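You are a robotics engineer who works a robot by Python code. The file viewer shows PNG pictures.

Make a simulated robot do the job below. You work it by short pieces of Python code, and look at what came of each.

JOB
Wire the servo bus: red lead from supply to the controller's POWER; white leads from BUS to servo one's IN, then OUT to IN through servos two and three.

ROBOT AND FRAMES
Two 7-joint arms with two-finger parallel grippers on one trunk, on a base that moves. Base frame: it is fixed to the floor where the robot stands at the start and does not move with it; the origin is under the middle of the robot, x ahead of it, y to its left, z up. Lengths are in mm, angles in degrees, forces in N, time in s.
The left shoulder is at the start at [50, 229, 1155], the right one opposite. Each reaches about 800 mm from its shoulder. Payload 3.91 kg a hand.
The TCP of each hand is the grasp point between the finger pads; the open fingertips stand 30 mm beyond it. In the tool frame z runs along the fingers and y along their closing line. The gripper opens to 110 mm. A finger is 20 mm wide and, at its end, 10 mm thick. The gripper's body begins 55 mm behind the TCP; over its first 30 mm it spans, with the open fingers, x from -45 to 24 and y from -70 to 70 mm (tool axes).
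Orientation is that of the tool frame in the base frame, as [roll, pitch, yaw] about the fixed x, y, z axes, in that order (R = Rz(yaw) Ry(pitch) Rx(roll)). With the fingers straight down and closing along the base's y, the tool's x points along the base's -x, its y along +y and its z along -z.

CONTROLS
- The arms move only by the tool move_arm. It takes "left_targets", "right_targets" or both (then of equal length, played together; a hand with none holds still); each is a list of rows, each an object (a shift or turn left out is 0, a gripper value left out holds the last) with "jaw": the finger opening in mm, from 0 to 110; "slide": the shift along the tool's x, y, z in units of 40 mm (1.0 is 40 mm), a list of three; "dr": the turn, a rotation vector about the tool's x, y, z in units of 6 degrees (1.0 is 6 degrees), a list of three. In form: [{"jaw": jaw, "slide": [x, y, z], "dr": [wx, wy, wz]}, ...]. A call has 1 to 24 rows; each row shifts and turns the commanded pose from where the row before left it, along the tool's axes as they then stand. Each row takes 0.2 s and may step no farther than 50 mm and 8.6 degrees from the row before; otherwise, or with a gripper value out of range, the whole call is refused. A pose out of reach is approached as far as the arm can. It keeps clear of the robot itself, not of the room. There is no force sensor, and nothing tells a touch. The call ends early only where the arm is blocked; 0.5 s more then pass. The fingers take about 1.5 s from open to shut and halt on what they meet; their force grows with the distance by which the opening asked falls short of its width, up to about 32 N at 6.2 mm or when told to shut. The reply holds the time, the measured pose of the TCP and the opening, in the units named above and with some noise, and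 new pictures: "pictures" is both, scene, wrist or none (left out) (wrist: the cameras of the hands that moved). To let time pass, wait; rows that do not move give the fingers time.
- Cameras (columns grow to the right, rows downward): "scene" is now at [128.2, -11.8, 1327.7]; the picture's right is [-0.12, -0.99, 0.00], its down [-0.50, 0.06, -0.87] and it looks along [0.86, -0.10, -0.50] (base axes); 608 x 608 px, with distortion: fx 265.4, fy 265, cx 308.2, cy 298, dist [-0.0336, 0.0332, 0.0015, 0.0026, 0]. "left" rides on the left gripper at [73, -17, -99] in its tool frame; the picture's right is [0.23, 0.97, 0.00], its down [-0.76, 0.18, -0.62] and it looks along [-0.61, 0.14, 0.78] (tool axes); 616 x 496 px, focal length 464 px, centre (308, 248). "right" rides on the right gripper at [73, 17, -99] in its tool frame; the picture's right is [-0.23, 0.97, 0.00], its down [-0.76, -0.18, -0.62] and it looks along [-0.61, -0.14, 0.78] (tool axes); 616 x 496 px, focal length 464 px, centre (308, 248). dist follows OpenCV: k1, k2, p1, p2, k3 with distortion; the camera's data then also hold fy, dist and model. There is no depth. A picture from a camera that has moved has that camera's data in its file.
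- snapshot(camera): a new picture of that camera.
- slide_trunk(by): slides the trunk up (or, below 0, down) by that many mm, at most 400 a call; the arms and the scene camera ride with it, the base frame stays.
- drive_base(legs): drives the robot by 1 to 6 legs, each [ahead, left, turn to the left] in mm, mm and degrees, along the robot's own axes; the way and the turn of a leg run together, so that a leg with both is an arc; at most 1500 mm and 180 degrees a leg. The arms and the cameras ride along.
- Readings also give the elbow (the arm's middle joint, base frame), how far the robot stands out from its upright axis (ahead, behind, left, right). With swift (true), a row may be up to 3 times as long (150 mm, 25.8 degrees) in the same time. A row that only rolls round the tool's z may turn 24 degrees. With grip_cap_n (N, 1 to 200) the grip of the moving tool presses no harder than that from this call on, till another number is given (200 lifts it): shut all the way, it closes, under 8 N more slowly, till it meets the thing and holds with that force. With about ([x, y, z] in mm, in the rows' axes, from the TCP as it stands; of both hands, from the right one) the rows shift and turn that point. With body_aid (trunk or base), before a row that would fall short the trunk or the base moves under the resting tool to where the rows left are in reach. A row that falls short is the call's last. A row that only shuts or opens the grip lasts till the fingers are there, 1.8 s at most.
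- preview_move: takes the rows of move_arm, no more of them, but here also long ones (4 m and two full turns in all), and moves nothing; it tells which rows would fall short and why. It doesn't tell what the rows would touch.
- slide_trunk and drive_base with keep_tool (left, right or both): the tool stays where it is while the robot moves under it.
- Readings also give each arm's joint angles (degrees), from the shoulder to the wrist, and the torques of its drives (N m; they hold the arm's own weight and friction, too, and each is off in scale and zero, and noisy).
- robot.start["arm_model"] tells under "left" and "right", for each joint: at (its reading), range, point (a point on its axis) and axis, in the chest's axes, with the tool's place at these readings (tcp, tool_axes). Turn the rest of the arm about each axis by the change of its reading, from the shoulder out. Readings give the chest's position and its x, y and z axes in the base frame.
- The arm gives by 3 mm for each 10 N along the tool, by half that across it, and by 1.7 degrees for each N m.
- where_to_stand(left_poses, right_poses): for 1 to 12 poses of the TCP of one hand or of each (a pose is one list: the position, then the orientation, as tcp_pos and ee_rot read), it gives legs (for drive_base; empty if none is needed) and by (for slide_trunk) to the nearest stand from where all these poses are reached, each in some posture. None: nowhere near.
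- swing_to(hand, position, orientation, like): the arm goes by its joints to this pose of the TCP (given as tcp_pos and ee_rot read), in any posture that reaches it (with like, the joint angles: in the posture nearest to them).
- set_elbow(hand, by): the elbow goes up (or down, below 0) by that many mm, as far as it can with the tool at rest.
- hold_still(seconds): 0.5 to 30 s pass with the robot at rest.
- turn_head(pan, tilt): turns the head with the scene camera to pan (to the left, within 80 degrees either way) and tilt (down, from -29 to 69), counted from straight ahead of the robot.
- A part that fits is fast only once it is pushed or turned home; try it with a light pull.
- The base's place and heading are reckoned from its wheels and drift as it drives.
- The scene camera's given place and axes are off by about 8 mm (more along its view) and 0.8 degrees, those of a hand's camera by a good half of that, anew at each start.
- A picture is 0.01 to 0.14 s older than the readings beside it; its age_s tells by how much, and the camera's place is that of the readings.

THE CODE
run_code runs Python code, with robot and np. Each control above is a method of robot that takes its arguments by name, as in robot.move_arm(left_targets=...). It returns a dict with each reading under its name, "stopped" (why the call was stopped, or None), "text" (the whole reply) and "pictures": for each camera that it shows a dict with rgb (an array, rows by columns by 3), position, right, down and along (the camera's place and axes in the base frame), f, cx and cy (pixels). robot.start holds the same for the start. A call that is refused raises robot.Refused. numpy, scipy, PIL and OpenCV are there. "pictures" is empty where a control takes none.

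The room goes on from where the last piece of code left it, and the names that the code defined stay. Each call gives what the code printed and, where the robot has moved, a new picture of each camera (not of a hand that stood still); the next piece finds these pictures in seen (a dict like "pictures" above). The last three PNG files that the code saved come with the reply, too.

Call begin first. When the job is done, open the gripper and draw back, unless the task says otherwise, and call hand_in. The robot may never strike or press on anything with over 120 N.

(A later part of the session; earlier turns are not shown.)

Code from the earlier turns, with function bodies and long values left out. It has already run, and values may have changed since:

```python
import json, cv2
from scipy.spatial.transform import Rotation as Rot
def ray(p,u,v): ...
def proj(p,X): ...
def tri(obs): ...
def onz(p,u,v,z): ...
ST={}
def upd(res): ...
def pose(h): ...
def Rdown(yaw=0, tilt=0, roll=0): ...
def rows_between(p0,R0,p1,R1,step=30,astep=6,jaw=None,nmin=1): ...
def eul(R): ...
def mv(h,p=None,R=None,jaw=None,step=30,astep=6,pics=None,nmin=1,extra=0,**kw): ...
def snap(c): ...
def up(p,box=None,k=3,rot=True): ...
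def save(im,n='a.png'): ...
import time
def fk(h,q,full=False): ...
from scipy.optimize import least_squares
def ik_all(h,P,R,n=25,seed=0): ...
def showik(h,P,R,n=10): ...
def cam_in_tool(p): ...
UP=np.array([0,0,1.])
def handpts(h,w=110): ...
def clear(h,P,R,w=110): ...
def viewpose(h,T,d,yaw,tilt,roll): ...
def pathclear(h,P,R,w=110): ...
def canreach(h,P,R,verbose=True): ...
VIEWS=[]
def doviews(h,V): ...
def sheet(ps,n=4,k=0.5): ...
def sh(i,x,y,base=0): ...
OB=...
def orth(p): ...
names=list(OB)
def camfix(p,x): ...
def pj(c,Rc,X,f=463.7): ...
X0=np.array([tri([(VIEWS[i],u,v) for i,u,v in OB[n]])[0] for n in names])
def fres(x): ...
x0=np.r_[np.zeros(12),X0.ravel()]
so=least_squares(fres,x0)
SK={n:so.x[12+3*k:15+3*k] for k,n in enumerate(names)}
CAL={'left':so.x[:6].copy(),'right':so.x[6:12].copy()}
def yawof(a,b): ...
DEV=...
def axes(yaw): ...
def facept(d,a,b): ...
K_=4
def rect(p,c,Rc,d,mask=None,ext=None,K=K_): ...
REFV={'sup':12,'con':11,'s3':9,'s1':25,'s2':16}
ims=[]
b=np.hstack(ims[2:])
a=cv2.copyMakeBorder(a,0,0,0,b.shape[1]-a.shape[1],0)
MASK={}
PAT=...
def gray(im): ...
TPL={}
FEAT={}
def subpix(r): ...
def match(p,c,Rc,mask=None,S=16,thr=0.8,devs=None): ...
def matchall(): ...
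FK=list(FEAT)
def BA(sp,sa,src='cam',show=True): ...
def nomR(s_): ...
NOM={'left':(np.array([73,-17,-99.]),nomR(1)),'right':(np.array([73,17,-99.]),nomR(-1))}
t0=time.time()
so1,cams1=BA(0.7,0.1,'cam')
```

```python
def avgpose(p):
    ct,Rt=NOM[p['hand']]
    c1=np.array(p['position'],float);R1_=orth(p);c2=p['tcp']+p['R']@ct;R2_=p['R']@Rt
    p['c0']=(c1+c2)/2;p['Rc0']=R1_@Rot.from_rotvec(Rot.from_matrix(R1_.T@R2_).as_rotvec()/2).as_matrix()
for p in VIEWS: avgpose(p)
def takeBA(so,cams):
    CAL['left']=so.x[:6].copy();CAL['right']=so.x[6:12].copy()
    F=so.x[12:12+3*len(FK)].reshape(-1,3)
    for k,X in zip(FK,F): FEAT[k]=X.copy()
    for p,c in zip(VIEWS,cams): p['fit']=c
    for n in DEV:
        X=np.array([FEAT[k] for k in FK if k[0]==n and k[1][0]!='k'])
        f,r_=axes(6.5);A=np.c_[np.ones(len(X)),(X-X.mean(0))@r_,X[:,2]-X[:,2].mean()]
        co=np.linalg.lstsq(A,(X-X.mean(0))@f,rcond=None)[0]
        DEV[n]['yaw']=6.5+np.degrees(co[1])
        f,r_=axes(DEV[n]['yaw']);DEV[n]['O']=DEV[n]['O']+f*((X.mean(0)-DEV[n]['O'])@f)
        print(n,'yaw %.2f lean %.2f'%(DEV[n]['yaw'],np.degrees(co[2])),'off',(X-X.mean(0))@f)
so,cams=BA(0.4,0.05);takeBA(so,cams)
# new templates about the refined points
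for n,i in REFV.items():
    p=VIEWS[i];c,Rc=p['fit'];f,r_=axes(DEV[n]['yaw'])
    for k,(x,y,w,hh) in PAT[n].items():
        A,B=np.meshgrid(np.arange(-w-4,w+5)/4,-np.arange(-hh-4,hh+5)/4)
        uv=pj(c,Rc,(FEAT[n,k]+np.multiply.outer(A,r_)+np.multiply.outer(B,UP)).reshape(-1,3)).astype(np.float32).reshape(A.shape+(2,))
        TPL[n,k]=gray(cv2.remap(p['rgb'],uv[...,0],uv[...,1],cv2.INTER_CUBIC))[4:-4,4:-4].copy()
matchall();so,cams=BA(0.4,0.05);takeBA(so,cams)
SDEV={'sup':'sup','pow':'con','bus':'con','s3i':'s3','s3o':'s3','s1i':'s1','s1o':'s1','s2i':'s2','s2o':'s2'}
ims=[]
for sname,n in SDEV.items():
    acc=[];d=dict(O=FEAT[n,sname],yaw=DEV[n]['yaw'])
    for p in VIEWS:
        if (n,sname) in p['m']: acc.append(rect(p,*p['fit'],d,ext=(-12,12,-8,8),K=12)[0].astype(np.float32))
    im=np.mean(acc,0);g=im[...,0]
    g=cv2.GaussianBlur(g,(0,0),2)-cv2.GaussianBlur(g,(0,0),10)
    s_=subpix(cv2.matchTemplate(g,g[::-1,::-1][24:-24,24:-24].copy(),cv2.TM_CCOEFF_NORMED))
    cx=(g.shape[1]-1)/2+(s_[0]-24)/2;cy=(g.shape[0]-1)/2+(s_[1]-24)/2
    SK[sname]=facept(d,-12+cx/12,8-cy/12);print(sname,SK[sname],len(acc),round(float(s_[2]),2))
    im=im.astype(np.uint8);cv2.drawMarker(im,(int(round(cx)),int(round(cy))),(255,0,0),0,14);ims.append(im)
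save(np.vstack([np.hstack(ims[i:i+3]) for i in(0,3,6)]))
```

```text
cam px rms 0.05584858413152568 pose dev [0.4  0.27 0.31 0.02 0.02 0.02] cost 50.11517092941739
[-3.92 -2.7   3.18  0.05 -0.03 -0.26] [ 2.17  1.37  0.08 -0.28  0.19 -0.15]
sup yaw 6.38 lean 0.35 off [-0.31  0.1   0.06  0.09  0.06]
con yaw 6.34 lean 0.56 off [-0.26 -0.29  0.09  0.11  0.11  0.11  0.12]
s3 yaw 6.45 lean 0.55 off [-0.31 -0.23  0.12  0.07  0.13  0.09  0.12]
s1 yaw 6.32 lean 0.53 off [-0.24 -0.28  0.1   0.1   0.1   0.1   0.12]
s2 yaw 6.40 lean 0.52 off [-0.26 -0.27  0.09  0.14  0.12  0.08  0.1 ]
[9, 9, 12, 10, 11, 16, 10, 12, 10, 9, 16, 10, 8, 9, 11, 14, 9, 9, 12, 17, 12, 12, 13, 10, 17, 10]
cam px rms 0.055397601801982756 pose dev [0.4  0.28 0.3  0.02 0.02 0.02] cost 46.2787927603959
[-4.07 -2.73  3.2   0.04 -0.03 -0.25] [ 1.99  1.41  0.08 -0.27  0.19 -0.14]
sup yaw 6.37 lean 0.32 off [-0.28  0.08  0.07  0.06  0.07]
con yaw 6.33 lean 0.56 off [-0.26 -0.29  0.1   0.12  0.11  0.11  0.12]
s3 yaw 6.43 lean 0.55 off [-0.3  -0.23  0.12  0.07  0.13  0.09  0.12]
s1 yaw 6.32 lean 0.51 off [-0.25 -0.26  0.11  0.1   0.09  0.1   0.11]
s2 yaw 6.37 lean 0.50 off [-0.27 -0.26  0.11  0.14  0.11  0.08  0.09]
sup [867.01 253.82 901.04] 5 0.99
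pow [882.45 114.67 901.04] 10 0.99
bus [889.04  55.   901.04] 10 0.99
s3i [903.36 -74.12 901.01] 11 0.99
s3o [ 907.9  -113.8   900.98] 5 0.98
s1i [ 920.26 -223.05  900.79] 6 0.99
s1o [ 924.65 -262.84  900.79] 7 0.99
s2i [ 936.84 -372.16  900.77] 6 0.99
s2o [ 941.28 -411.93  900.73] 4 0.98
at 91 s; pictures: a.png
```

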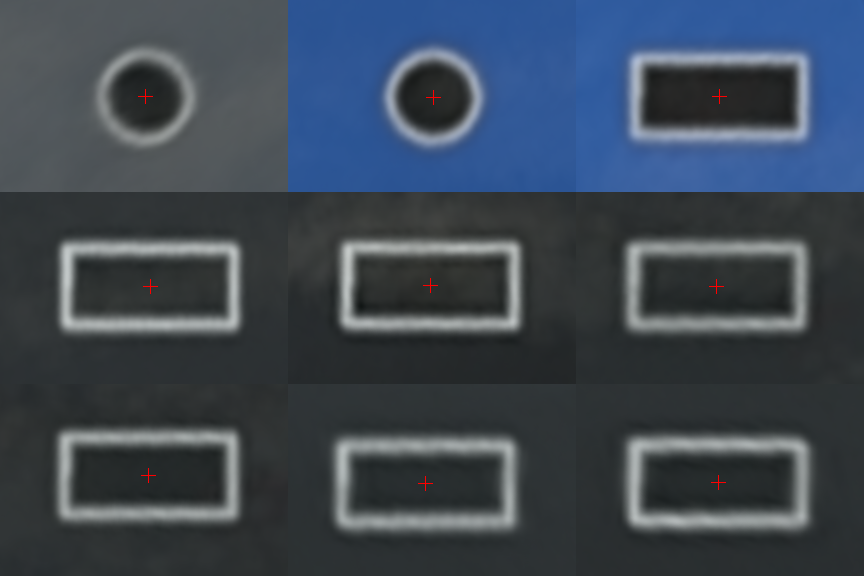

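```python
YAW=6.37;FW,RT=axes(YAW);LF=-RT
for n in DEV: DEV[n]['yaw']=YAW
def ortho(p,cam,z,ctr,half,K=3,yaw=YAW):
    f,r_=axes(yaw)
    A,B=np.meshgrid(np.arange(-half[0]*K,half[0]*K)/K,-np.arange(-half[1]*K,half[1]*K)/K)
    X=(np.array([ctr[0],ctr[1],z])+np.multiply.outer(A,r_)+np.multiply.outer(B,f)).reshape(-1,3)
    uv=pj(*cam,X).astype(np.float32).reshape(A.shape+(2,))
    return cv2.remap(p['rgb'],uv[...,0],uv[...,1],cv2.INTER_CUBIC),cv2.remap(MASK[p['hand']],uv[...,0],uv[...,1],cv2.INTER_NEAREST)
def hp(im):
    g=im.astype(np.float32).mean(2);return cv2.GaussianBlur(g,(0,0),2)-cv2.GaussianBlur(g,(0,0),9)
for (i,j,ctr) in((13,16,(885,-400)),(13,14,(885,-400)),(25,18,(885,-230)),(25,24,(885,-230)),(23,20,(868,-90)),(11,7,(800,90)),(9,8,(868,-90))):
    sc=[]
    zs=np.arange(842,860,.5)
    for z in zs:
        a,ma=ortho(VIEWS[i],VIEWS[i]['fit'],z,ctr,(40,20));b,mb=ortho(VIEWS[j],VIEWS[j]['fit'],z,ctr,(40,20))
        m=cv2.erode(ma&mb,np.ones((41,41),np.uint8))>0
        sc.append(np.corrcoef(hp(a)[m],hp(b)[m])[0,1] if m.sum()>500 else 0)
    print(i,j,zs[np.argmax(sc)],round(max(sc),2))
def crop(p,cam,X,r=60,k=5):
    u,v=pj(*cam,X)[0];u=int(round(u));v=int(round(v))
    M=np.array([[-k,0,k*(u+r)],[0,-k,k*(v+r)]],float)
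    return cv2.warpAffine(p['rgb'],M,(2*r*k,2*r*k),flags=cv2.INTER_CUBIC),M
save(np.vstack([np.hstack([crop(VIEWS[i],VIEWS[i]['fit'],[828,305,857],60,5)[0] for i in (0,12)]),np.hstack([crop(VIEWS[i],VIEWS[i]['fit'],[858,-297,857],60,5)[0] for i in (17,24)])]))
```

```text
13 16 849.0 0.45
13 14 851.0 0.59
25 18 850.5 0.58
25 24 849.0 0.7
23 20 850.5 0.71
11 7 856.5 0.85
9 8 850.5 0.68
at 91 s; pictures: a.png
```

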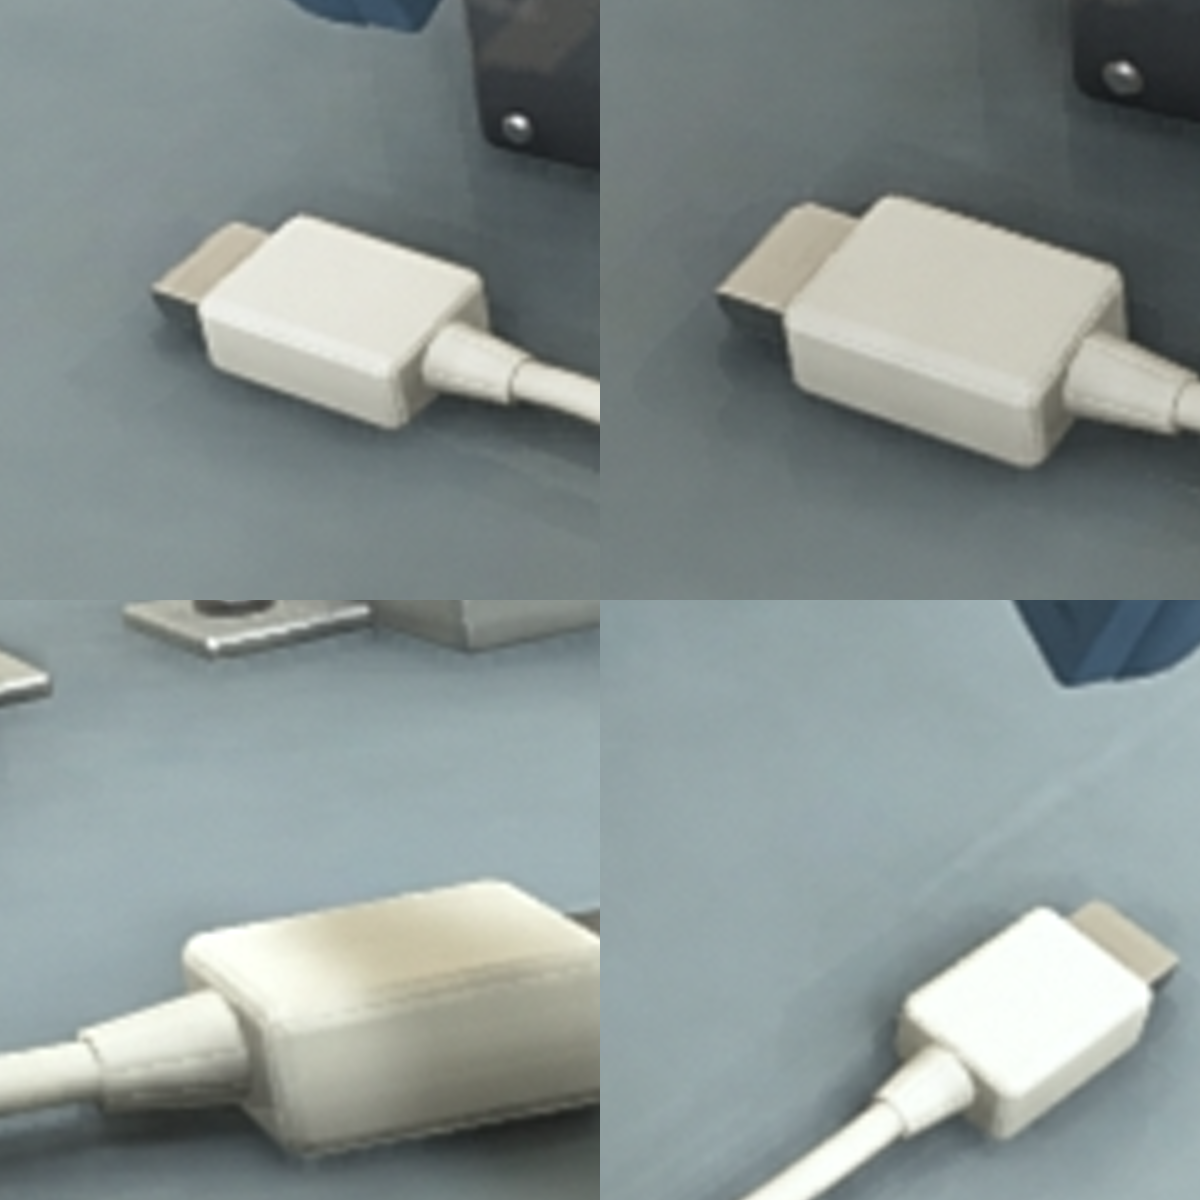

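```python
from scipy.spatial import ConvexHull
from scipy.ndimage import map_coordinates
ZT=850.9
def _sph():
    o=[]
    for el in (0,30,60,90):
        for az in ((0,30,60,90) if el<90 else (0,)):
            e,a=np.radians([el,az]);o.append([np.cos(e)*np.cos(a),np.cos(e)*np.sin(a),np.sin(e)])
    return np.array(o)
SPH=_sph();SG=np.array([[a,b,c] for a in(-1,1) for b in(-1,1) for c in(-1,1)],float)
TH=np.linspace(0,2*np.pi,24,endpoint=False)
def rbox(c,hf,r): return np.vstack([np.array(c)+s_*(np.array(hf)-r+r*SPH) for s_ in SG])
def cyl(x0,x1,r0,r1): return np.vstack([np.c_[x0+0*TH,r0*np.cos(TH),r0*np.sin(TH)],np.c_[x1+0*TH,r1*np.cos(TH),r1*np.sin(TH)]])
def parts(D):
    body=rbox([-D['Lb']/2,0,0],[D['Lb']/2,D['Wb']/2,D['Hb']/2],D['r'])
    tip=cyl(0,D['Lt'],D['Wt']/2,D['Wt']/2) if D['round'] else np.array([D['Lt']/2,0,0])+SG*np.array([D['Lt'],D['Wt'],D['Ht']])/2
    rel=cyl(-D['Lb'],-D['Lb']-D['Lr'],D['r0'],D['r1'])
    return [body,tip,rel]
def samples(D,P,R,cam,sp=1.5):
    pts=parts(D);c,Rc=cam;cl=R.T@(c-P);eq=[ConvexHull(x).equations for x in pts];out=[]
    for k,V in enumerate(pts):
        uv=pj(c,Rc,V@R.T+P);hv=ConvexHull(uv).vertices
        for a,b in zip(hv,np.roll(hv,-1)):
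            d=uv[b]-uv[a];L=np.linalg.norm(d)
            if L<0.6: continue
            n=np.array([d[1],-d[0]])/L;m=max(1,int(L/sp))
            for t in (np.arange(m)+.5)/m:
                X=V[a]*(1-t)+V[b]*t;vis=True
                if k==2 and (abs(V[a][0]-V[b][0])<1 or t<0.15 and 0): vis=False
                if k==1 and X[0]<0.7: vis=False
                if k==2 and vis:
                    # relief outline only counts against the background
                    dd=X-cl;E=eq[0];den=E[:,:3]@dd;num=-(E[:,:3]@cl+E[:,3]-0.5)
                    if np.max(num[den<0]/den[den<0])<np.min(num[den>0]/den[den>0]): vis=False
                for j,E in enumerate(eq):
                    if j==k or not vis: continue
                    dd=cl-X;den=E[:,:3]@dd;num=-(E[:,:3]@X+E[:,3]-0.5)
                    lo=max(0,np.max(num[den<0]/den[den<0]));hi=np.min(num[den>0]/den[den>0])
                    if lo<hi: vis=False
                if vis: out.append((k,a,b,t,n[0],n[1]))
    return np.array(out)
def spts(D,S):
    pts=parts(D);off=np.cumsum([0]+[len(x) for x in pts]);V=np.vstack(pts);k=S[:,0].astype(int)
    return V[off[k]+S[:,1].astype(int)]*(1-S[:,3:4])+V[off[k]+S[:,2].astype(int)]*S[:,3:4]
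def edges(p,uv,n,w):
    if 'f32' not in p: p['f32']=cv2.GaussianBlur(p['rgb'].astype(np.float32),(0,0),0.6)
    ts=np.arange(-w-.5,w+.51,.25);tn=np.c_[-n[:,1],n[:,0]];prof=0
    for o in(-.7,0,.7):
        Q=(uv+o*tn)[:,None]+ts[None,:,None]*n[:,None]
        prof=prof+cv2.remap(p['f32'],Q[...,0].astype(np.float32),Q[...,1].astype(np.float32),cv2.INTER_CUBIC)/3
    g=np.linalg.norm(prof[:,4:]-prof[:,:-4],axis=2);tt=ts[2:-2]
    i=np.argmax(g*np.exp(-(tt/w)**2/2),1);ar=np.arange(len(i))
    for _ in range(3):
        i=np.where(g[ar,np.minimum(i+1,len(tt)-1)]>g[ar,i],np.minimum(i+1,len(tt)-1),i);i=np.where(g[ar,np.maximum(i-1,0)]>g[ar,i],np.maximum(i-1,0),i)
    ok=(i>0)&(i<len(tt)-1)&(g[ar,i]>10)
    ii=np.clip(i,1,len(tt)-2);a,b,c=g[ar,ii-1],g[ar,ii],g[ar,ii+1]
    d=tt[ii]+.25*np.clip((a-c)/(2*(a-2*b+c)-1e-6),-1,1)
    return uv+d[:,None]*n,ok
def xpose(P,R,x): return P+R@x[:3],R@Rot.from_rotvec(np.radians(x[3:6])).as_matrix()
def fitplugs(D,objs,free=(),ws=(5,3,2,1.5),verbose=True):
    # objs: list of dict(P,R,views=[(pic,cam,mask)],sig=6 prior sigmas)
    D=dict(D);xs=[np.zeros(6) for o in objs];D0=dict(D)
    for w in ws:
        data=[]
        for oi,o in enumerate(objs):
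            P,R=xpose(o['P'],o['R'],xs[oi])
            for p,cam,mask in o['views']:
                S=samples(D,P,R,cam);uv=pj(*cam,spts(D,S)@R.T+P);e,ok=edges(p,uv,S[:,4:6],w)
                ok&=(uv[:,0]>3)&(uv[:,0]<612)&(uv[:,1]>3)&(uv[:,1]<492)
                if mask is not None: ok&=mask[np.clip(uv[:,1].round().astype(int),0,495),np.clip(uv[:,0].round().astype(int),0,615)]>0
                if ok.sum(): data.append((oi,cam,S[ok],e[ok],p))
        def f(x):
            DD=dict(D);DD.update(zip(free,x[6*len(objs):]));r=[]
            for oi,cam,S,e,_ in data:
                P,R=xpose(objs[oi]['P'],objs[oi]['R'],x[6*oi:6*oi+6])
                r.append(((pj(*cam,spts(DD,S)@R.T+P)-e)*S[:,4:6]).sum(1)/0.5)
            r=np.concatenate(r);r=np.sign(r)*np.sqrt(np.log1p((r/(w*.5))**2))*(w*.5)
            return np.concatenate([r]+[x[6*oi:6*oi+6]/np.array(o['sig']) for oi,o in enumerate(objs)]+[np.array([(DD[k]-D0[k])/2 for k in free])])
        so=least_squares(f,np.r_[np.concatenate(xs),[D[k] for k in free]],max_nfev=15)
        xs=[so.x[6*i:6*i+6] for i in range(len(objs))];D.update(zip(free,map(float,so.x[6*len(objs):])))
    n=sum(len(d[2]) for d in data);sd=np.sqrt(np.diag(np.linalg.inv(so.jac.T@so.jac)))
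    if verbose: print('n',n,'med res px %.2f'%(0.5*np.median(np.abs(so.fun[:n]))),'dx',xs,'sd',sd[:6])
    for o,x in zip(objs,xs): o['fit']=xpose(o['P'],o['R'],x)
    return D,data
def overlay(D,P,R,p,cam,r=60,k=5,data=None,ctr=None):
    im,M=crop(p,cam,P-R[:,0]*8 if ctr is None else ctr,r,k);S=samples(D,P,R,cam);uv=pj(*cam,spts(D,S)@R.T+P)
    for q in uv@M[:,:2].T+M[:,2]: cv2.circle(im,tuple(int(round(a)) for a in q),1,(0,255,0),-1)
    for d in data or []:
        if d[4] is p:
            for q in d[3]@M[:,:2].T+M[:,2]: cv2.circle(im,tuple(int(round(a)) for a in q),1,(255,0,255),-1)
    return im
def Rz(a): return Rot.from_euler('z',a,degrees=True).as_matrix()
def cropray(i,X,x,y,z,r=60,k=5):
    p=VIEWS[i];_,M=crop(p,p['fit'],X,r,k);uv=np.linalg.solve(M[:,:2],np.array([x,y])-M[:,2]);return hit(p['fit'],*uv,z)
def hit(cam,u,v,z):
    c,Rc=cam;d=Rc@np.array([(u-308)/463.7,(v-248)/463.7,1]);return c+d*(z-c[2])/d[2]
for q in((285,194),(520,266),(187,315),(440,395)): print(cropray(12,[828,305,857],*q,861))
print(cropray(12,[828,305,857],116,291,858.5),cropray(12,[828,305,857],203,203,858.5),cropray(12,[828,305,857],435,468,851))
for q in((440,305),(552,392),(300,405),(395,498)): print(cropray(24,[858,-297,857],*q,861))
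```

```text
[835.58 311.27 861.  ]
[836.51 286.62 861.  ]
[819.9  310.44 861.  ]
[820.98 285.35 861.  ]
[821.44 319.57 858.5 ] [833.5  319.19 858.5 ] [820.78 286.45 851.  ]
[ 845.68 -307.3   861.  ]
[ 829.33 -307.51  861.  ]
[ 845.01 -282.07  861.  ]
[ 829.81 -281.03  861.  ]
at 91 s; pictures: none, as the robot has not moved
```

```python
DW=dict(Lb=25,Wb=16,Hb=10,r=1.5,Lt=9,Wt=12,Ht=4.5,Lr=10,r0=3.5,r1=2.5,round=False)
vw=lambda ii:[(VIEWS[i],VIEWS[i]['fit'],MASK[VIEWS[i]['hand']]) for i in ii]
objs=[dict(P=np.array([827.7,310.8,856]),R=Rz(92.3),views=vw([0,1,2,12]),sig=[2,2,2,2,2,3]),dict(P=np.array([837.5,-307.4,856]),R=Rz(-90),views=vw([17,24,15]),sig=[2,2,2,2,2,3])]
DW2,data=fitplugs(DW,objs,free=('Lb','Wb','Hb','r','Lt','Wt','Ht','Lr','r0','r1'),ws=(4,3,2,1.5,1.5))
print(DW2)
ims=[]
for o in objs:
    print(o['fit'][0],eul(o['fit'][1]))
    for p,cam,_ in o['views'][-3:]: ims.append(overlay(DW2,*o['fit'],p,cam,r=55 if p is not VIEWS[17] else 88,k=4 if p is not VIEWS[17] else 2.5,data=data) if p is not VIEWS[17] else cv2.resize(overlay(DW2,*o['fit'],p,cam,r=88,k=3,data=data),(440,440)))
save(np.vstack([np.hstack(ims[:3]),np.hstack(ims[3:])]))
```

```text
n 874 med res px 0.14 dx [array([ 0.68,  0.04,  0.52,  0.21,  0.86, -1.98]), array([ 1.47,  0.34, -0.44,  1.17,  0.23,  1.09])] sd [0.11 0.08 0.11 0.53 0.32 0.23]
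{'Lb': 26.186722883039955, 'Wb': 17.12568174405993, 'Hb': 11.169097942113241, 'r': 2.1900587545843027, 'Lt': 8.008954596272766, 'Wt': 12.095189703843353, 'Ht': 4.313311445362187, 'Lr': 10.016875914934156, 'r0': 3.945003556575634, 'r1': 2.7196356889134066, 'round': False}
[827.64 311.48 856.52] [ 0.19  0.86 90.32]
[ 837.84 -308.87  855.56] [  1.18   0.22 -88.91]
at 91 s; pictures: a.png
```

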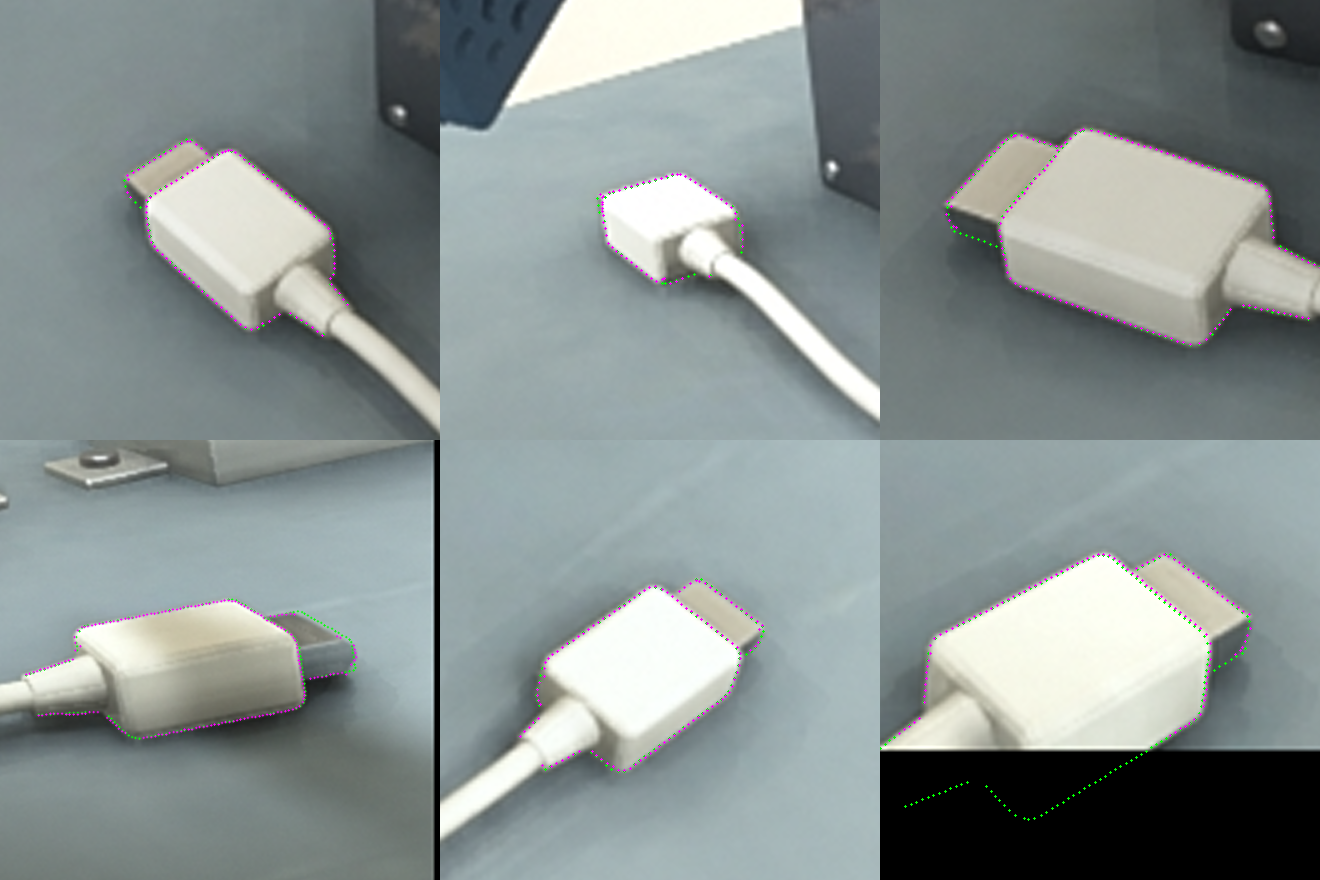

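```python
DW=dict(DW2);ZT=850.8
def look(h):
    p=snap(h);p['hand']=h;avgpose(p);p['cam']=camfix(p,CAL[h]);return p
# head camera: correct its pose with the mapped sockets
def topview(p,ctr=(720,-80),half=(520,300),K=1.2,z=853,cam=None):
    A,B=np.meshgrid(np.arange(-half[0]*K,half[0]*K)/K,-np.arange(-half[1]*K,half[1]*K)/K)
    X=(np.array([ctr[0],ctr[1],z])+np.multiply.outer(A,[0,-1,0])+np.multiply.outer(B,[1,0,0])).reshape(-1,3)
    c,Rc=cam or camfix({'c0':np.array(p['position']),'Rc0':orth(p)},CAL.get('scene',np.zeros(6)))
    uv=pjs(p,c,Rc,X).astype(np.float32).reshape(A.shape+(2,))
    im=cv2.remap(p['rgb'],uv[...,0],uv[...,1],cv2.INTER_CUBIC)
    for x in range(400,1100,100):
        v=int((half[1]-(x-ctr[0]))*K);cv2.line(im,(0,v),(12,v),(255,255,0),1);cv2.putText(im,str(x),(14,v+4),0,.4,(255,255,0))
        for y in range(-700,600,100):
            u=int((half[0]-(y-ctr[1]))*K);cv2.circle(im,(u,v),1,(255,255,0),-1)
    for y in range(-700,600,100):
        u=int((half[0]-(y-ctr[1]))*K);cv2.putText(im,str(y),(u-12,12),0,.4,(0,0,0))
    return im
def pjs(p,c,Rc,X):
    Y=(np.atleast_2d(X)-c)@Rc;x=Y[:,0]/Y[:,2];y=Y[:,1]/Y[:,2];k1,k2,p1,p2,_=p['dist'];r2=x*x+y*y;a=1+k1*r2+k2*r2*r2
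    return np.c_[p['cx']+p['f']*(x*a+2*p1*x*y+p2*(r2+2*x*x)),p['cy']+p['fy']*(y*a+p1*(r2+2*y*y)+2*p2*x*y)]
SC=snap('scene')
obs=[([827.6,298.5,858],(166,285)),([837.6,-296,858],(402.5,298.5)),(SK['bus'],(261.5,262.5)),(SK['pow'],(236.5,262.5)),(SK['sup'],(181.5,263.5)),([528.5,192,858],(139.5,406))]
for X,uv in obs: print(pjs(SC,np.array(SC['position']),orth(SC),np.array(X,float)),uv)
save(cv2.resize(SC['rgb'][200:440,110:510],None,fx=3,fy=3,interpolation=cv2.INTER_CUBIC),'a.png')
save(topview(SC),'b.png')
```

```text
[[163.56 282.21]] (166, 285)
[[401.9  300.85]] (402.5, 298.5)
[[259.92 261.32]] (261.5, 262.5)
[[236.17 261.1 ]] (236.5, 262.5)
[[181.45 260.69]] (181.5, 263.5)
[[132.21 401.8 ]] (139.5, 406)
at 91 s; pictures: a.png, b.png
```

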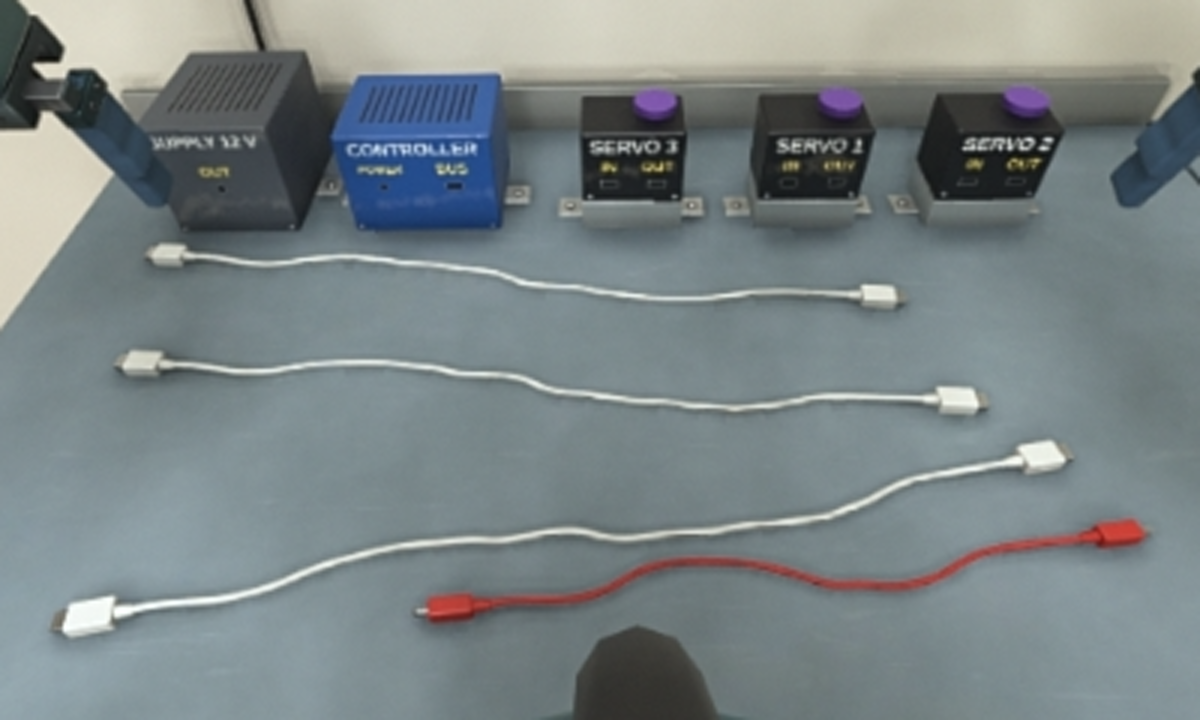

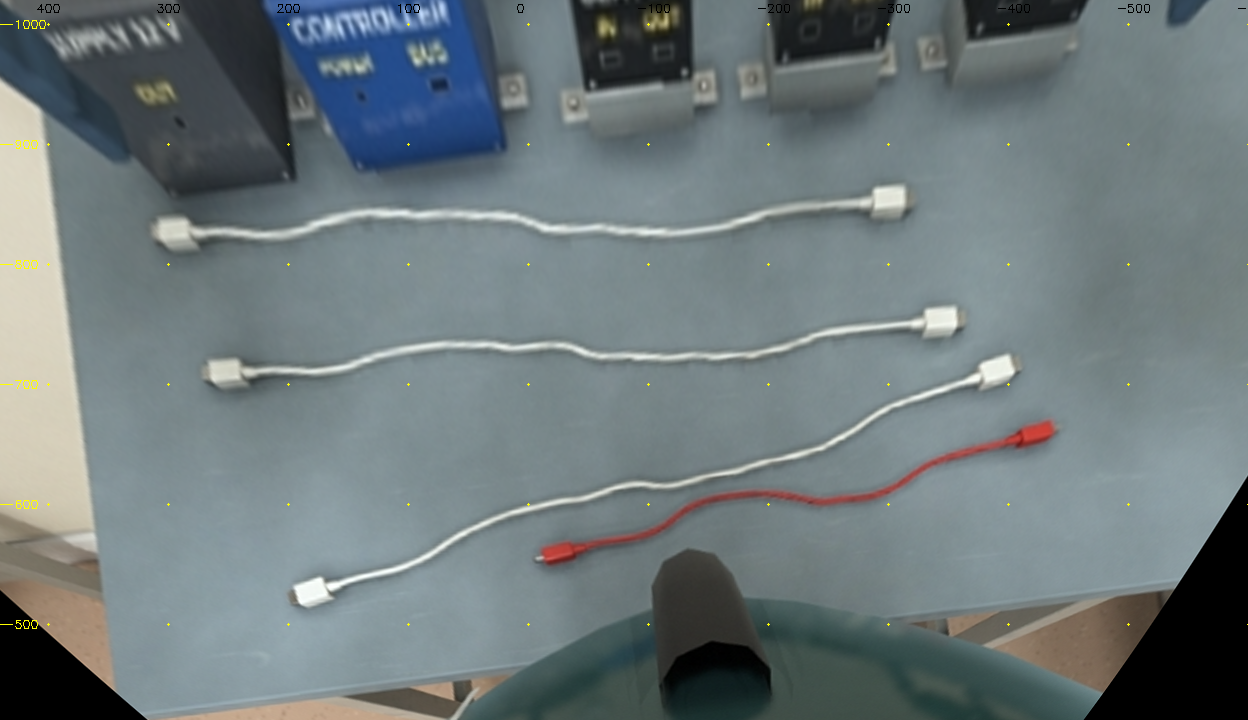

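```python
pk={'sup':(221,188),'pow':(384,187),'bus':(454,186),'s3i':(609,184),'s3o':(656,184),'s1i':(789,183),'s1o':(835,183),'s2i':(968,181),'s2o':(1015,181)}
SOBS=[(SK[k],v) for k,v in pk.items()]+[(np.array([827.7,298.5,856.5]),(168,254)),(np.array([837.6,-295.8,856]),(879,296))]
SC0=SC
def calscene():
    def f(x):
        c,Rc=camfix({'c0':np.array(SC0['position']),'Rc0':orth(SC0)},x)
        return np.r_[np.concatenate([(pjs(SC0,c,Rc,X)[0]-(np.array([110,200])+(np.array(uv)+.5)/3-.5))/.4 for X,uv in SOBS]),x[:3]/10,x[3:]/1]
    so=least_squares(f,np.zeros(6));CAL['scene']=so.x;print(so.x,np.sqrt(np.mean(so.fun**2)))
calscene()
def shit(p,u,v,z=856.3):
    c,Rc=camfix({'c0':np.array(p['position']),'Rc0':orth(p)},CAL['scene'])
    q=dict(p);q.update(position=c,right=Rc[:,0],down=Rc[:,1],along=Rc[:,2]);return onz(q,u,v,z)
for n,uv in dict(rL=(450,607),rLc=(530,601),rR=(1120,533),rRc=(1050,541),w1L=(89,616),w1R=(1042,457),w2L=(141,363),w2R=(957,400)).items():
    print(n,shit(SC,*(np.array([110,200])+(np.array(uv)+.5)/3-.5)))
for t in (20,10):
    print(t);showik('left',[559,-30,884],Rdown(100,t),16);showik('right',[655,-410,884],Rdown(-79,t),16)
```

```text
[-6.13  5.04 -5.49  0.21  0.19  1.16] 0.5183547250780206
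rL [553.45 -17.71 856.3 ]
rLc [562.11 -62.96 856.3 ]
rR [ 642.97 -413.46  856.3 ]
rRc [ 632.87 -369.92  856.3 ]
w1L [525.   189.04 856.3 ]
w1R [ 694.54 -382.08  856.3 ]
w2L [709.57 258.85 856.3 ]
w2R [ 737.22 -336.34  856.3 ]
20
left [559, -30, 884]
    [  98.   14. -116.  117.  -89.   85.   13.] margin 27.0 elbow [ 573.  179. 1188.]
    [  96.   15. -114.  117.   90.  -87. -167.] margin 5.0 elbow [ 572.  183. 1180.]
right [655, -410, 884]
    [  16.  -23.   17.  125.  128.  115. -138.] margin 0.0 elbow [ 422. -243.  885.]
    [  87.   63. -107.  125. -112.   93.  -29.] margin 19.0 elbow [ 532. -614. 1143.]
    [-58. 134.  31. 125.  80. -68. 159.] margin 8.0 elbow [ 562. -561. 1257.]
    [ 78.  63. -95. 125.  66. -97. 150.] margin 18.0 elbow [ 525. -617. 1120.]
10
left [559, -30, 884]
    [ 100.   20. -117.  122.  -92.   75.   12.] margin 22.0 elbow [ 560.  209. 1200.]
    [  95.   22. -112.  122.   85.  -80. -168.] margin 4.0 elbow [ 557.  221. 1172.]
right [655, -410, 884]
    [  60.   68.  -73.  124. -112.   95.  -39.] margin 20.0 elbow [ 492. -634. 1094.]
    [-53. 129.  26. 124.  85. -59. 150.] margin 13.0 elbow [ 540. -582. 1262.]
    [  80.   69.  -96.  124. -108.   87.  -36.] margin 20.0 elbow [ 502. -634. 1130.]
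    [ 73.  69. -88. 124.  71. -90. 143.] margin 20.0 elbow [ 499. -634. 1118.]
at 91 s; pictures: none, as the robot has not moved
```

```python
mv('left',[670,180,1130],Rdown(30,20))
sols=ik_all('left',np.array([670,180,1130.]),Rdown(30,20),20)
for q in sols: print(np.round(q))
q=ST['left_joint angles'];like=[q[0],q[1],q[2],q[3],q[4]-180,-q[5],q[6]-180]
try:
    res=upd(robot.swing_to(hand='left',position=[670,180,1130],orientation=list(map(float,eul(Rdown(30,20)))),like=like))
    print(ST['left_joint angles'],res['stopped'],pose('left')[0])
except robot.Refused as e: print('refused',e)
def grasp_pose(P,yaw,tilt=20,back=13.5,clr=2.0,lift=0):
    # P: centre of the plug body's front face. fingertip centre goes "back" behind it; lowest corner "clr" over the bench
    R=Rdown(yaw,tilt);f,_=axes(yaw)
    tip=np.array([P[0],P[1],0])-f*back+UP*(ZT+clr+10*abs(np.sin(np.radians(tilt)))+lift)
    return tip-R[:,2]*30,R
for h,P,yaw in(('left',[551,-4,856],100),('right',[646,-427,856],-77)):
    g=grasp_pose(P,yaw,lift=70);print(g[0],canreach(h,*g))
```

```text
left at [ 669.4  180.3 1131. ] err [-0.6  0.3  1. ] aerr 0.48 w 109.9 q [135.3, 54.8, -116.1, 111.9, 98.2, -87.2, 74.9]
[ -31.  131.   46.  112.  -75.   77. -108.]
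[ 123.   57. -101.  112.  -87.   95. -105.]
[-32. 130.  47. 112. 104. -78.  73.]
[122.  58. -99. 112.  93. -95.  75.]
[133.0, 55.3, -113.2, 111.7, -82.9, 88.7, -105.4] None [ 670.9  180.8 1130.9]
[555.13 -27.4  954.41] True
[ 640.66 -403.85  954.41] True
at 98 s; pictures: scene, left
```

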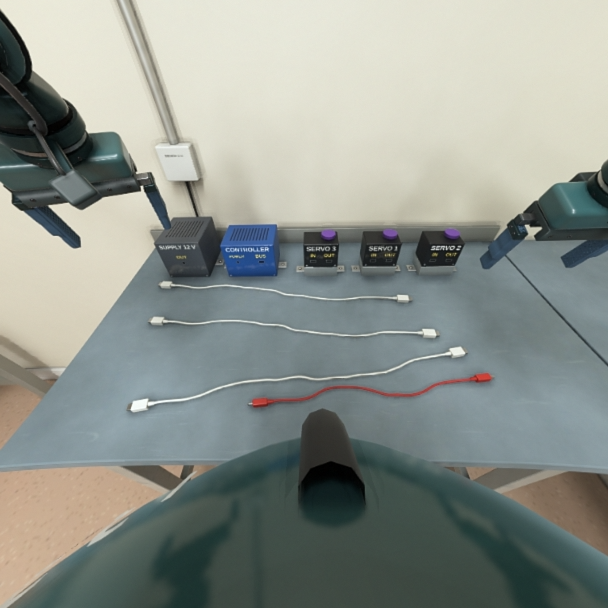

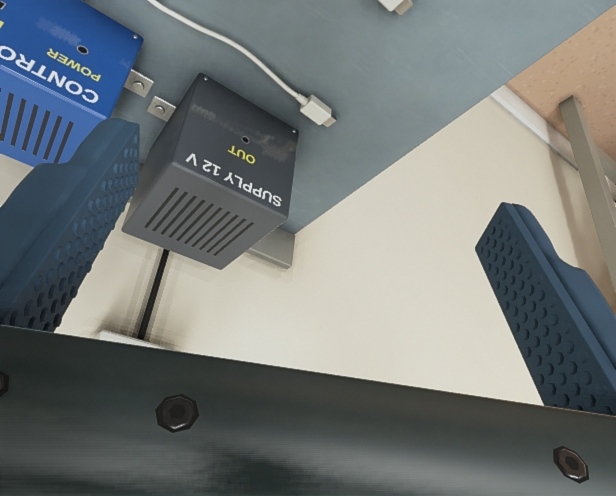

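```python
def go(h,P,R,minc=(30,20),w=110,**kw):
    P=np.array(P,float);c=pathclear(h,P,R,w)
    if c[0]<minc[0] or c[1]<minc[1]: print('NOT CLEAR',c);return False
    if not canreach(h,P,R): return False
    return not mv(h,P,R,**kw)['stopped']
RV=[]
for d,yaw,tilt in((215,35,0),(200,65,20),(200,100,20)):
    if go('left',*viewpose('left',[553,-18,856],d,yaw,tilt,0)):
        upd(robot.hold_still(seconds=0.5));RV.append(look('left'))
save(np.hstack([crop(p,p['cam'],[553,-18,856],70,3)[0] for p in RV]))
```

```text
left at [523.2 -50.6 936.7] err [-0.98 -0.47  0.05] aerr 0.36 w 109.9 q [109.5, 23.6, -113.8, 133.1, -87.3, 66.4, -47.6]
NOT CLEAR [ 29 296]
NOT CLEAR [ 29 262]
at 101 s; pictures: scene, left, a.png
```

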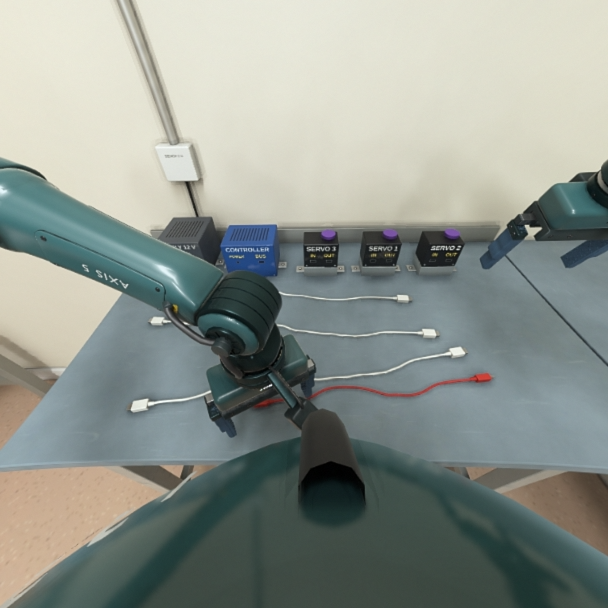

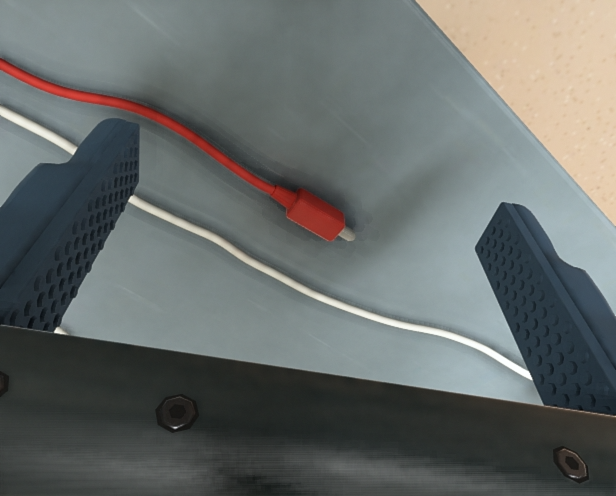

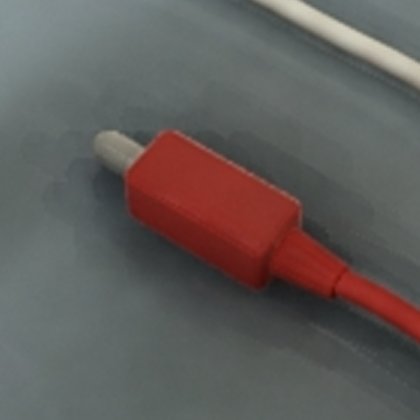

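```python
for d,yaw,tilt in((215,65,20),(215,100,20)):
    if go('left',*viewpose('left',[553,-18,856],d,yaw,tilt,0)):
        upd(robot.hold_still(seconds=0.5));RV.append(look('left'))
RV2=[]
for d,yaw,tilt in((230,5,25),(215,-35,5),(215,-77,20)):
    if go('right',*viewpose('right',[643,-413,856],d,yaw,tilt,0)):
        upd(robot.hold_still(seconds=0.5));RV2.append(look('right'))
DR=dict(Lb=26,Wb=12,Hb=12,r=2,Lt=8,Wt=5.5,Ht=5.5,Lr=10,r0=3.9,r1=2.7,round=True)
objs=[dict(P=np.array([551,-4,857.]),R=Rz(100),views=[(p,p['cam'],MASK['left']) for p in RV],sig=[4,4,2,2,2,5]),dict(P=np.array([646,-427,857.]),R=Rz(-77),views=[(p,p['cam'],MASK['right']) for p in RV2],sig=[4,4,2,2,2,5])]
save(np.vstack([np.hstack([overlay(DR,o['P'],o['R'],p,cam,r=55,k=4) for p,cam,_ in o['views']]) for o in objs]))
```

```text
left at [533.7 -82.6 918.2] err [0.18 0.34 0.79] aerr 0.58 w 109.9 q [110.4, 0.0, -116.1, 122.6, -86.8, 77.6, -5.0]
left at [574.2 -82.5 916.3] err [-0.09 -0.13 -1.11] aerr 0.22 w 109.9 q [107.3, 2.1, -116.6, 108.5, -75.9, 80.2, 10.5]
right hand would fall short: row 4, 5, 6 (row 4: joint 4 at its end (1 is at the shoulder); short by 27.0 mm and 1.0 degrees; the last pose is in reach with the trunk moved by -250.0 mm; with body_aid the robot looks for a place from which the rows are in reac
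right at [ 609.5 -378.1  930.9] err [ 0.95 -1.17 -1.78] aerr 0.25 w 110.0 q [103.5, 71.8, -113.6, 136.8, 80.3, -81.3, 107.8]
right at [ 638.5 -345.   917.4] err [ 1.05  0.43 -0.01] aerr 0.43 w 110.0 q [102.6, 49.3, -116.5, 127.9, 79.8, -90.6, 163.0]
Traceback (most recent call last):
  File "code30", line 11, in <module>
    save(np.vstack([np.hstack([overlay(DR,o['P'],o['R'],p,cam,r=55,k=4) for p,cam,_ in o['views']]) for o in objs]))
         ~~~~~~~~~^^^^^^^^^^^^^^^^^^^^^^^^^^^^^^^^^^^^^^^^^^^^^^^^^^^^^^^^^^^^^^^^^^^^^^^^^^^^^^^^^^^^^^^^^^^^^^^^^
ValueError: all the input array dimensions except for the concatenation axis must match exactly, but along dimension 1, the array at index 0 has size 1320 and the array at index 1 has size 880
at 111 s; pictures: scene, right, left
```

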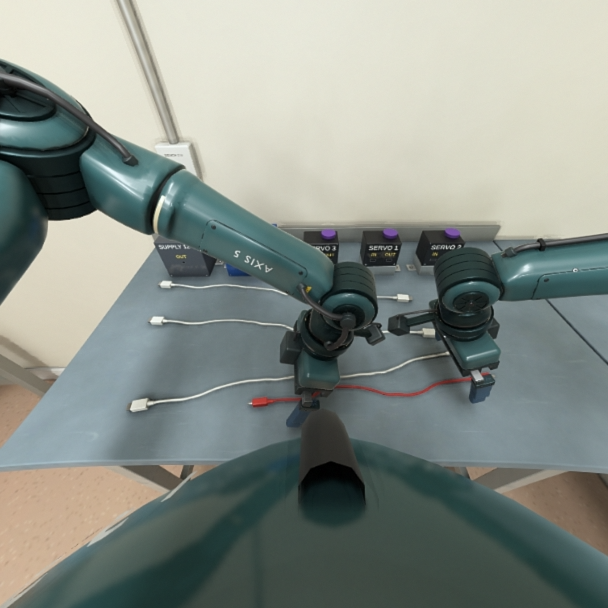

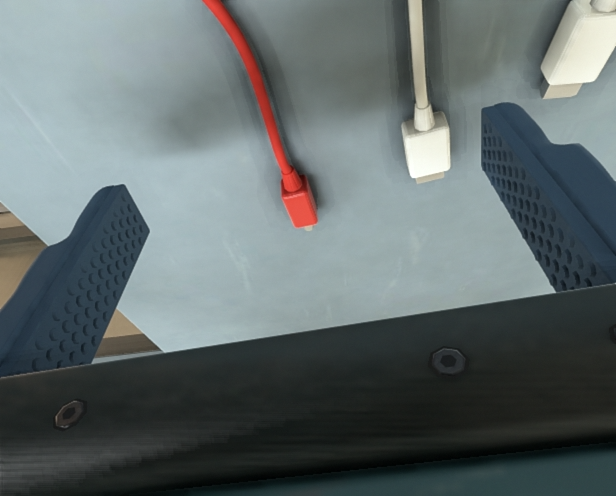

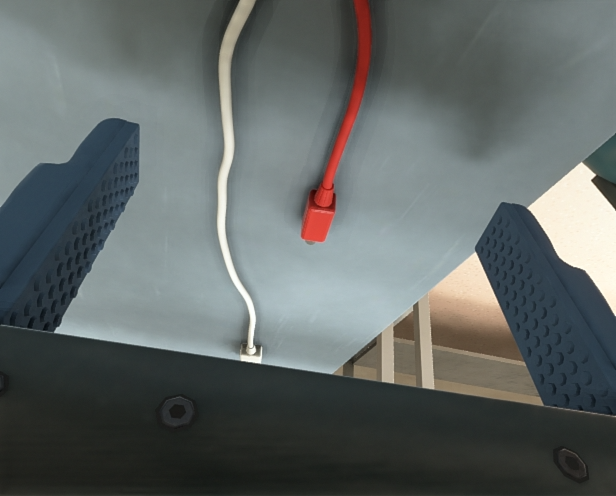

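```python
def grid(ims,n=3):
    ims=list(ims);H_=max(i.shape[0] for i in ims);W_=max(i.shape[1] for i in ims)
    ims=[cv2.copyMakeBorder(np.ascontiguousarray(i),0,H_-i.shape[0],0,W_-i.shape[1],0) for i in ims]
    n=min(n,len(ims))
    while len(ims)%n: ims.append(ims[0]*0)
    return np.vstack([np.hstack(ims[i:i+n]) for i in range(0,len(ims),n)])
def parts(D):
    body=rbox([-D['Lb']/2,0,0],[D['Lb']/2,D['Wb']/2,D['Hb']/2],D['r'])
    if D['round']:
        r=D['Wt']/2;tip=np.vstack([cyl(0,D['Lt']-r,r,r)]+[cyl(D['Lt']-r+r*np.sin(a),D['Lt']-r+r*np.sin(b),r*np.cos(a),r*np.cos(b)) for a,b in((.3,.6),(.95,1.35))])
    else: tip=np.array([D['Lt']/2,0,0])+SG*np.array([D['Lt'],D['Wt'],D['Ht']])/2
    rel=cyl(-D['Lb'],-D['Lb']-D['Lr'],D['r0'],D['r1'])
    return [body,tip,rel]
def redinit(views,z=857):
    # rough pose from the thick red blob
    out=[]
    for p,cam,m,guess in views:
        im=p['rgb'].astype(int);r=((im[...,0]-im[...,1]>50)).astype(np.uint8)
        d=cv2.distanceTransform(r,cv2.DIST_L2,5);g=pj(*cam,guess)[0];yy,xx=np.mgrid[:496,:616];d[(xx-g[0])**2+(yy-g[1])**2>60**2]=0
        w=d>0.8*d.max();out.append(hit(cam,xx[w].mean(),yy[w].mean(),z))
    return out
cL=redinit([(p,p['cam'],None,[553,-18,857]) for p in RV]);cR=redinit([(p,p['cam'],None,[643,-413,857]) for p in RV2]);print(cL,cR)
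objs[0]['P']=np.mean(cL,0)+axes(100)[0]*13;objs[1]['P']=np.mean(cR,0)+axes(-77)[0]*13
DR1,data=fitplugs(DR,objs,ws=(6,4,3))
for o in objs: o['P'],o['R']=o['fit']
DR2,data=fitplugs(DR,objs,free=('Lb','Wb','Hb','r','Lt','Wt'),ws=(3,2,1.5,1.5));print(DR2)
for o in objs: print(o['fit'][0],eul(o['fit'][1]))
save(grid([overlay(DR2,*o['fit'],p,cam,r=50,k=4,data=data) for o in objs for p,cam,_ in o['views']]))
```

```text
[array([553.11, -18.79, 857.  ]), array([553.13, -16.7 , 857.  ]), array([551.86, -18.58, 857.  ])] [array([ 641.99, -410.67,  857.  ]), array([ 642.11, -410.21,  857.  ])]
n 584 med res px 0.26 dx [array([-0.8 ,  0.85,  0.71,  0.59,  0.56,  2.77]), array([ 2.33,  0.38, -1.33, -1.81,  0.2 , -0.25])] sd [0.06 0.04 0.07 0.51 0.23 0.13]
n 591 med res px 0.21 dx [array([-0.14,  0.06,  0.05,  0.42, -0.37,  0.22]), array([-0.24, -0.02,  0.13, -0.49, -0.32, -0.07])] sd [0.11 0.05 0.09 0.66 0.27 0.14]
{'Lb': 25.903726362732627, 'Wb': 11.979322180793892, 'Hb': 12.333966083434648, 'r': 2.2440799976027948, 'Lt': 9.539427294904804, 'Wt': 5.4449732716443675, 'Ht': 5.5, 'Lr': 10, 'r0': 3.9, 'r1': 2.7, 'round': True}
[549.71  -6.3  857.77] [  1.02   0.18 102.99]
[ 645.8  -425.06  855.81] [ -2.3   -0.12 -77.31]
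at 111 s; pictures: a.png
```

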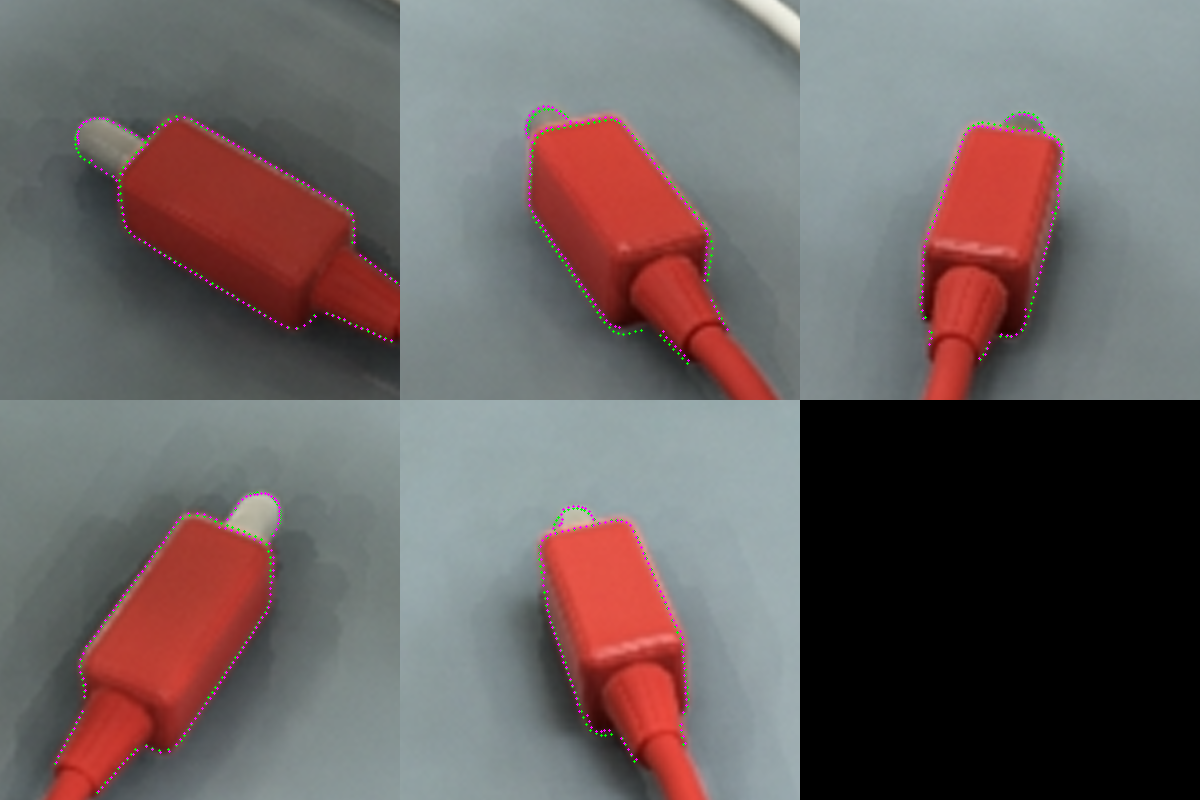

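```python
DR=dict(DR2);DR.update(Lb=26,Wb=12,Hb=12,r=2.1,Lt=9.5,Wt=5.5)
def camT(h):
    ct,Rt=NOM[h];return camfix({'c0':ct,'Rc0':Rt},CAL[h])
def tool_of(h,cam):
    ct,Rt=camT(h);R=cam[1]@Rt.T;return cam[0]-R@ct,R
ims=[]
for h,p in(('left',RV[-1]),('right',RV2[-1])):
    print(camT(h)[0])
    for sy in(-1,1):
        im,M=crop(p,camT(h),[0,sy*55,25],60,4)
        X=np.array([[x,sy*y,z] for x in(-10,10) for y,z in((55,30),(65,30),(55,0))])
        for q in pj(*camT(h),X)@M[:,:2].T+M[:,2]: cv2.circle(im,tuple(int(round(a)) for a in q),3,(255,0,0),-1)
        ims.append(im)
save(grid(ims,2))
```

```text
[ 72.21 -20.99 -94.8 ]
[ 71.42  18.68 -99.81]
at 111 s; pictures: a.png
```

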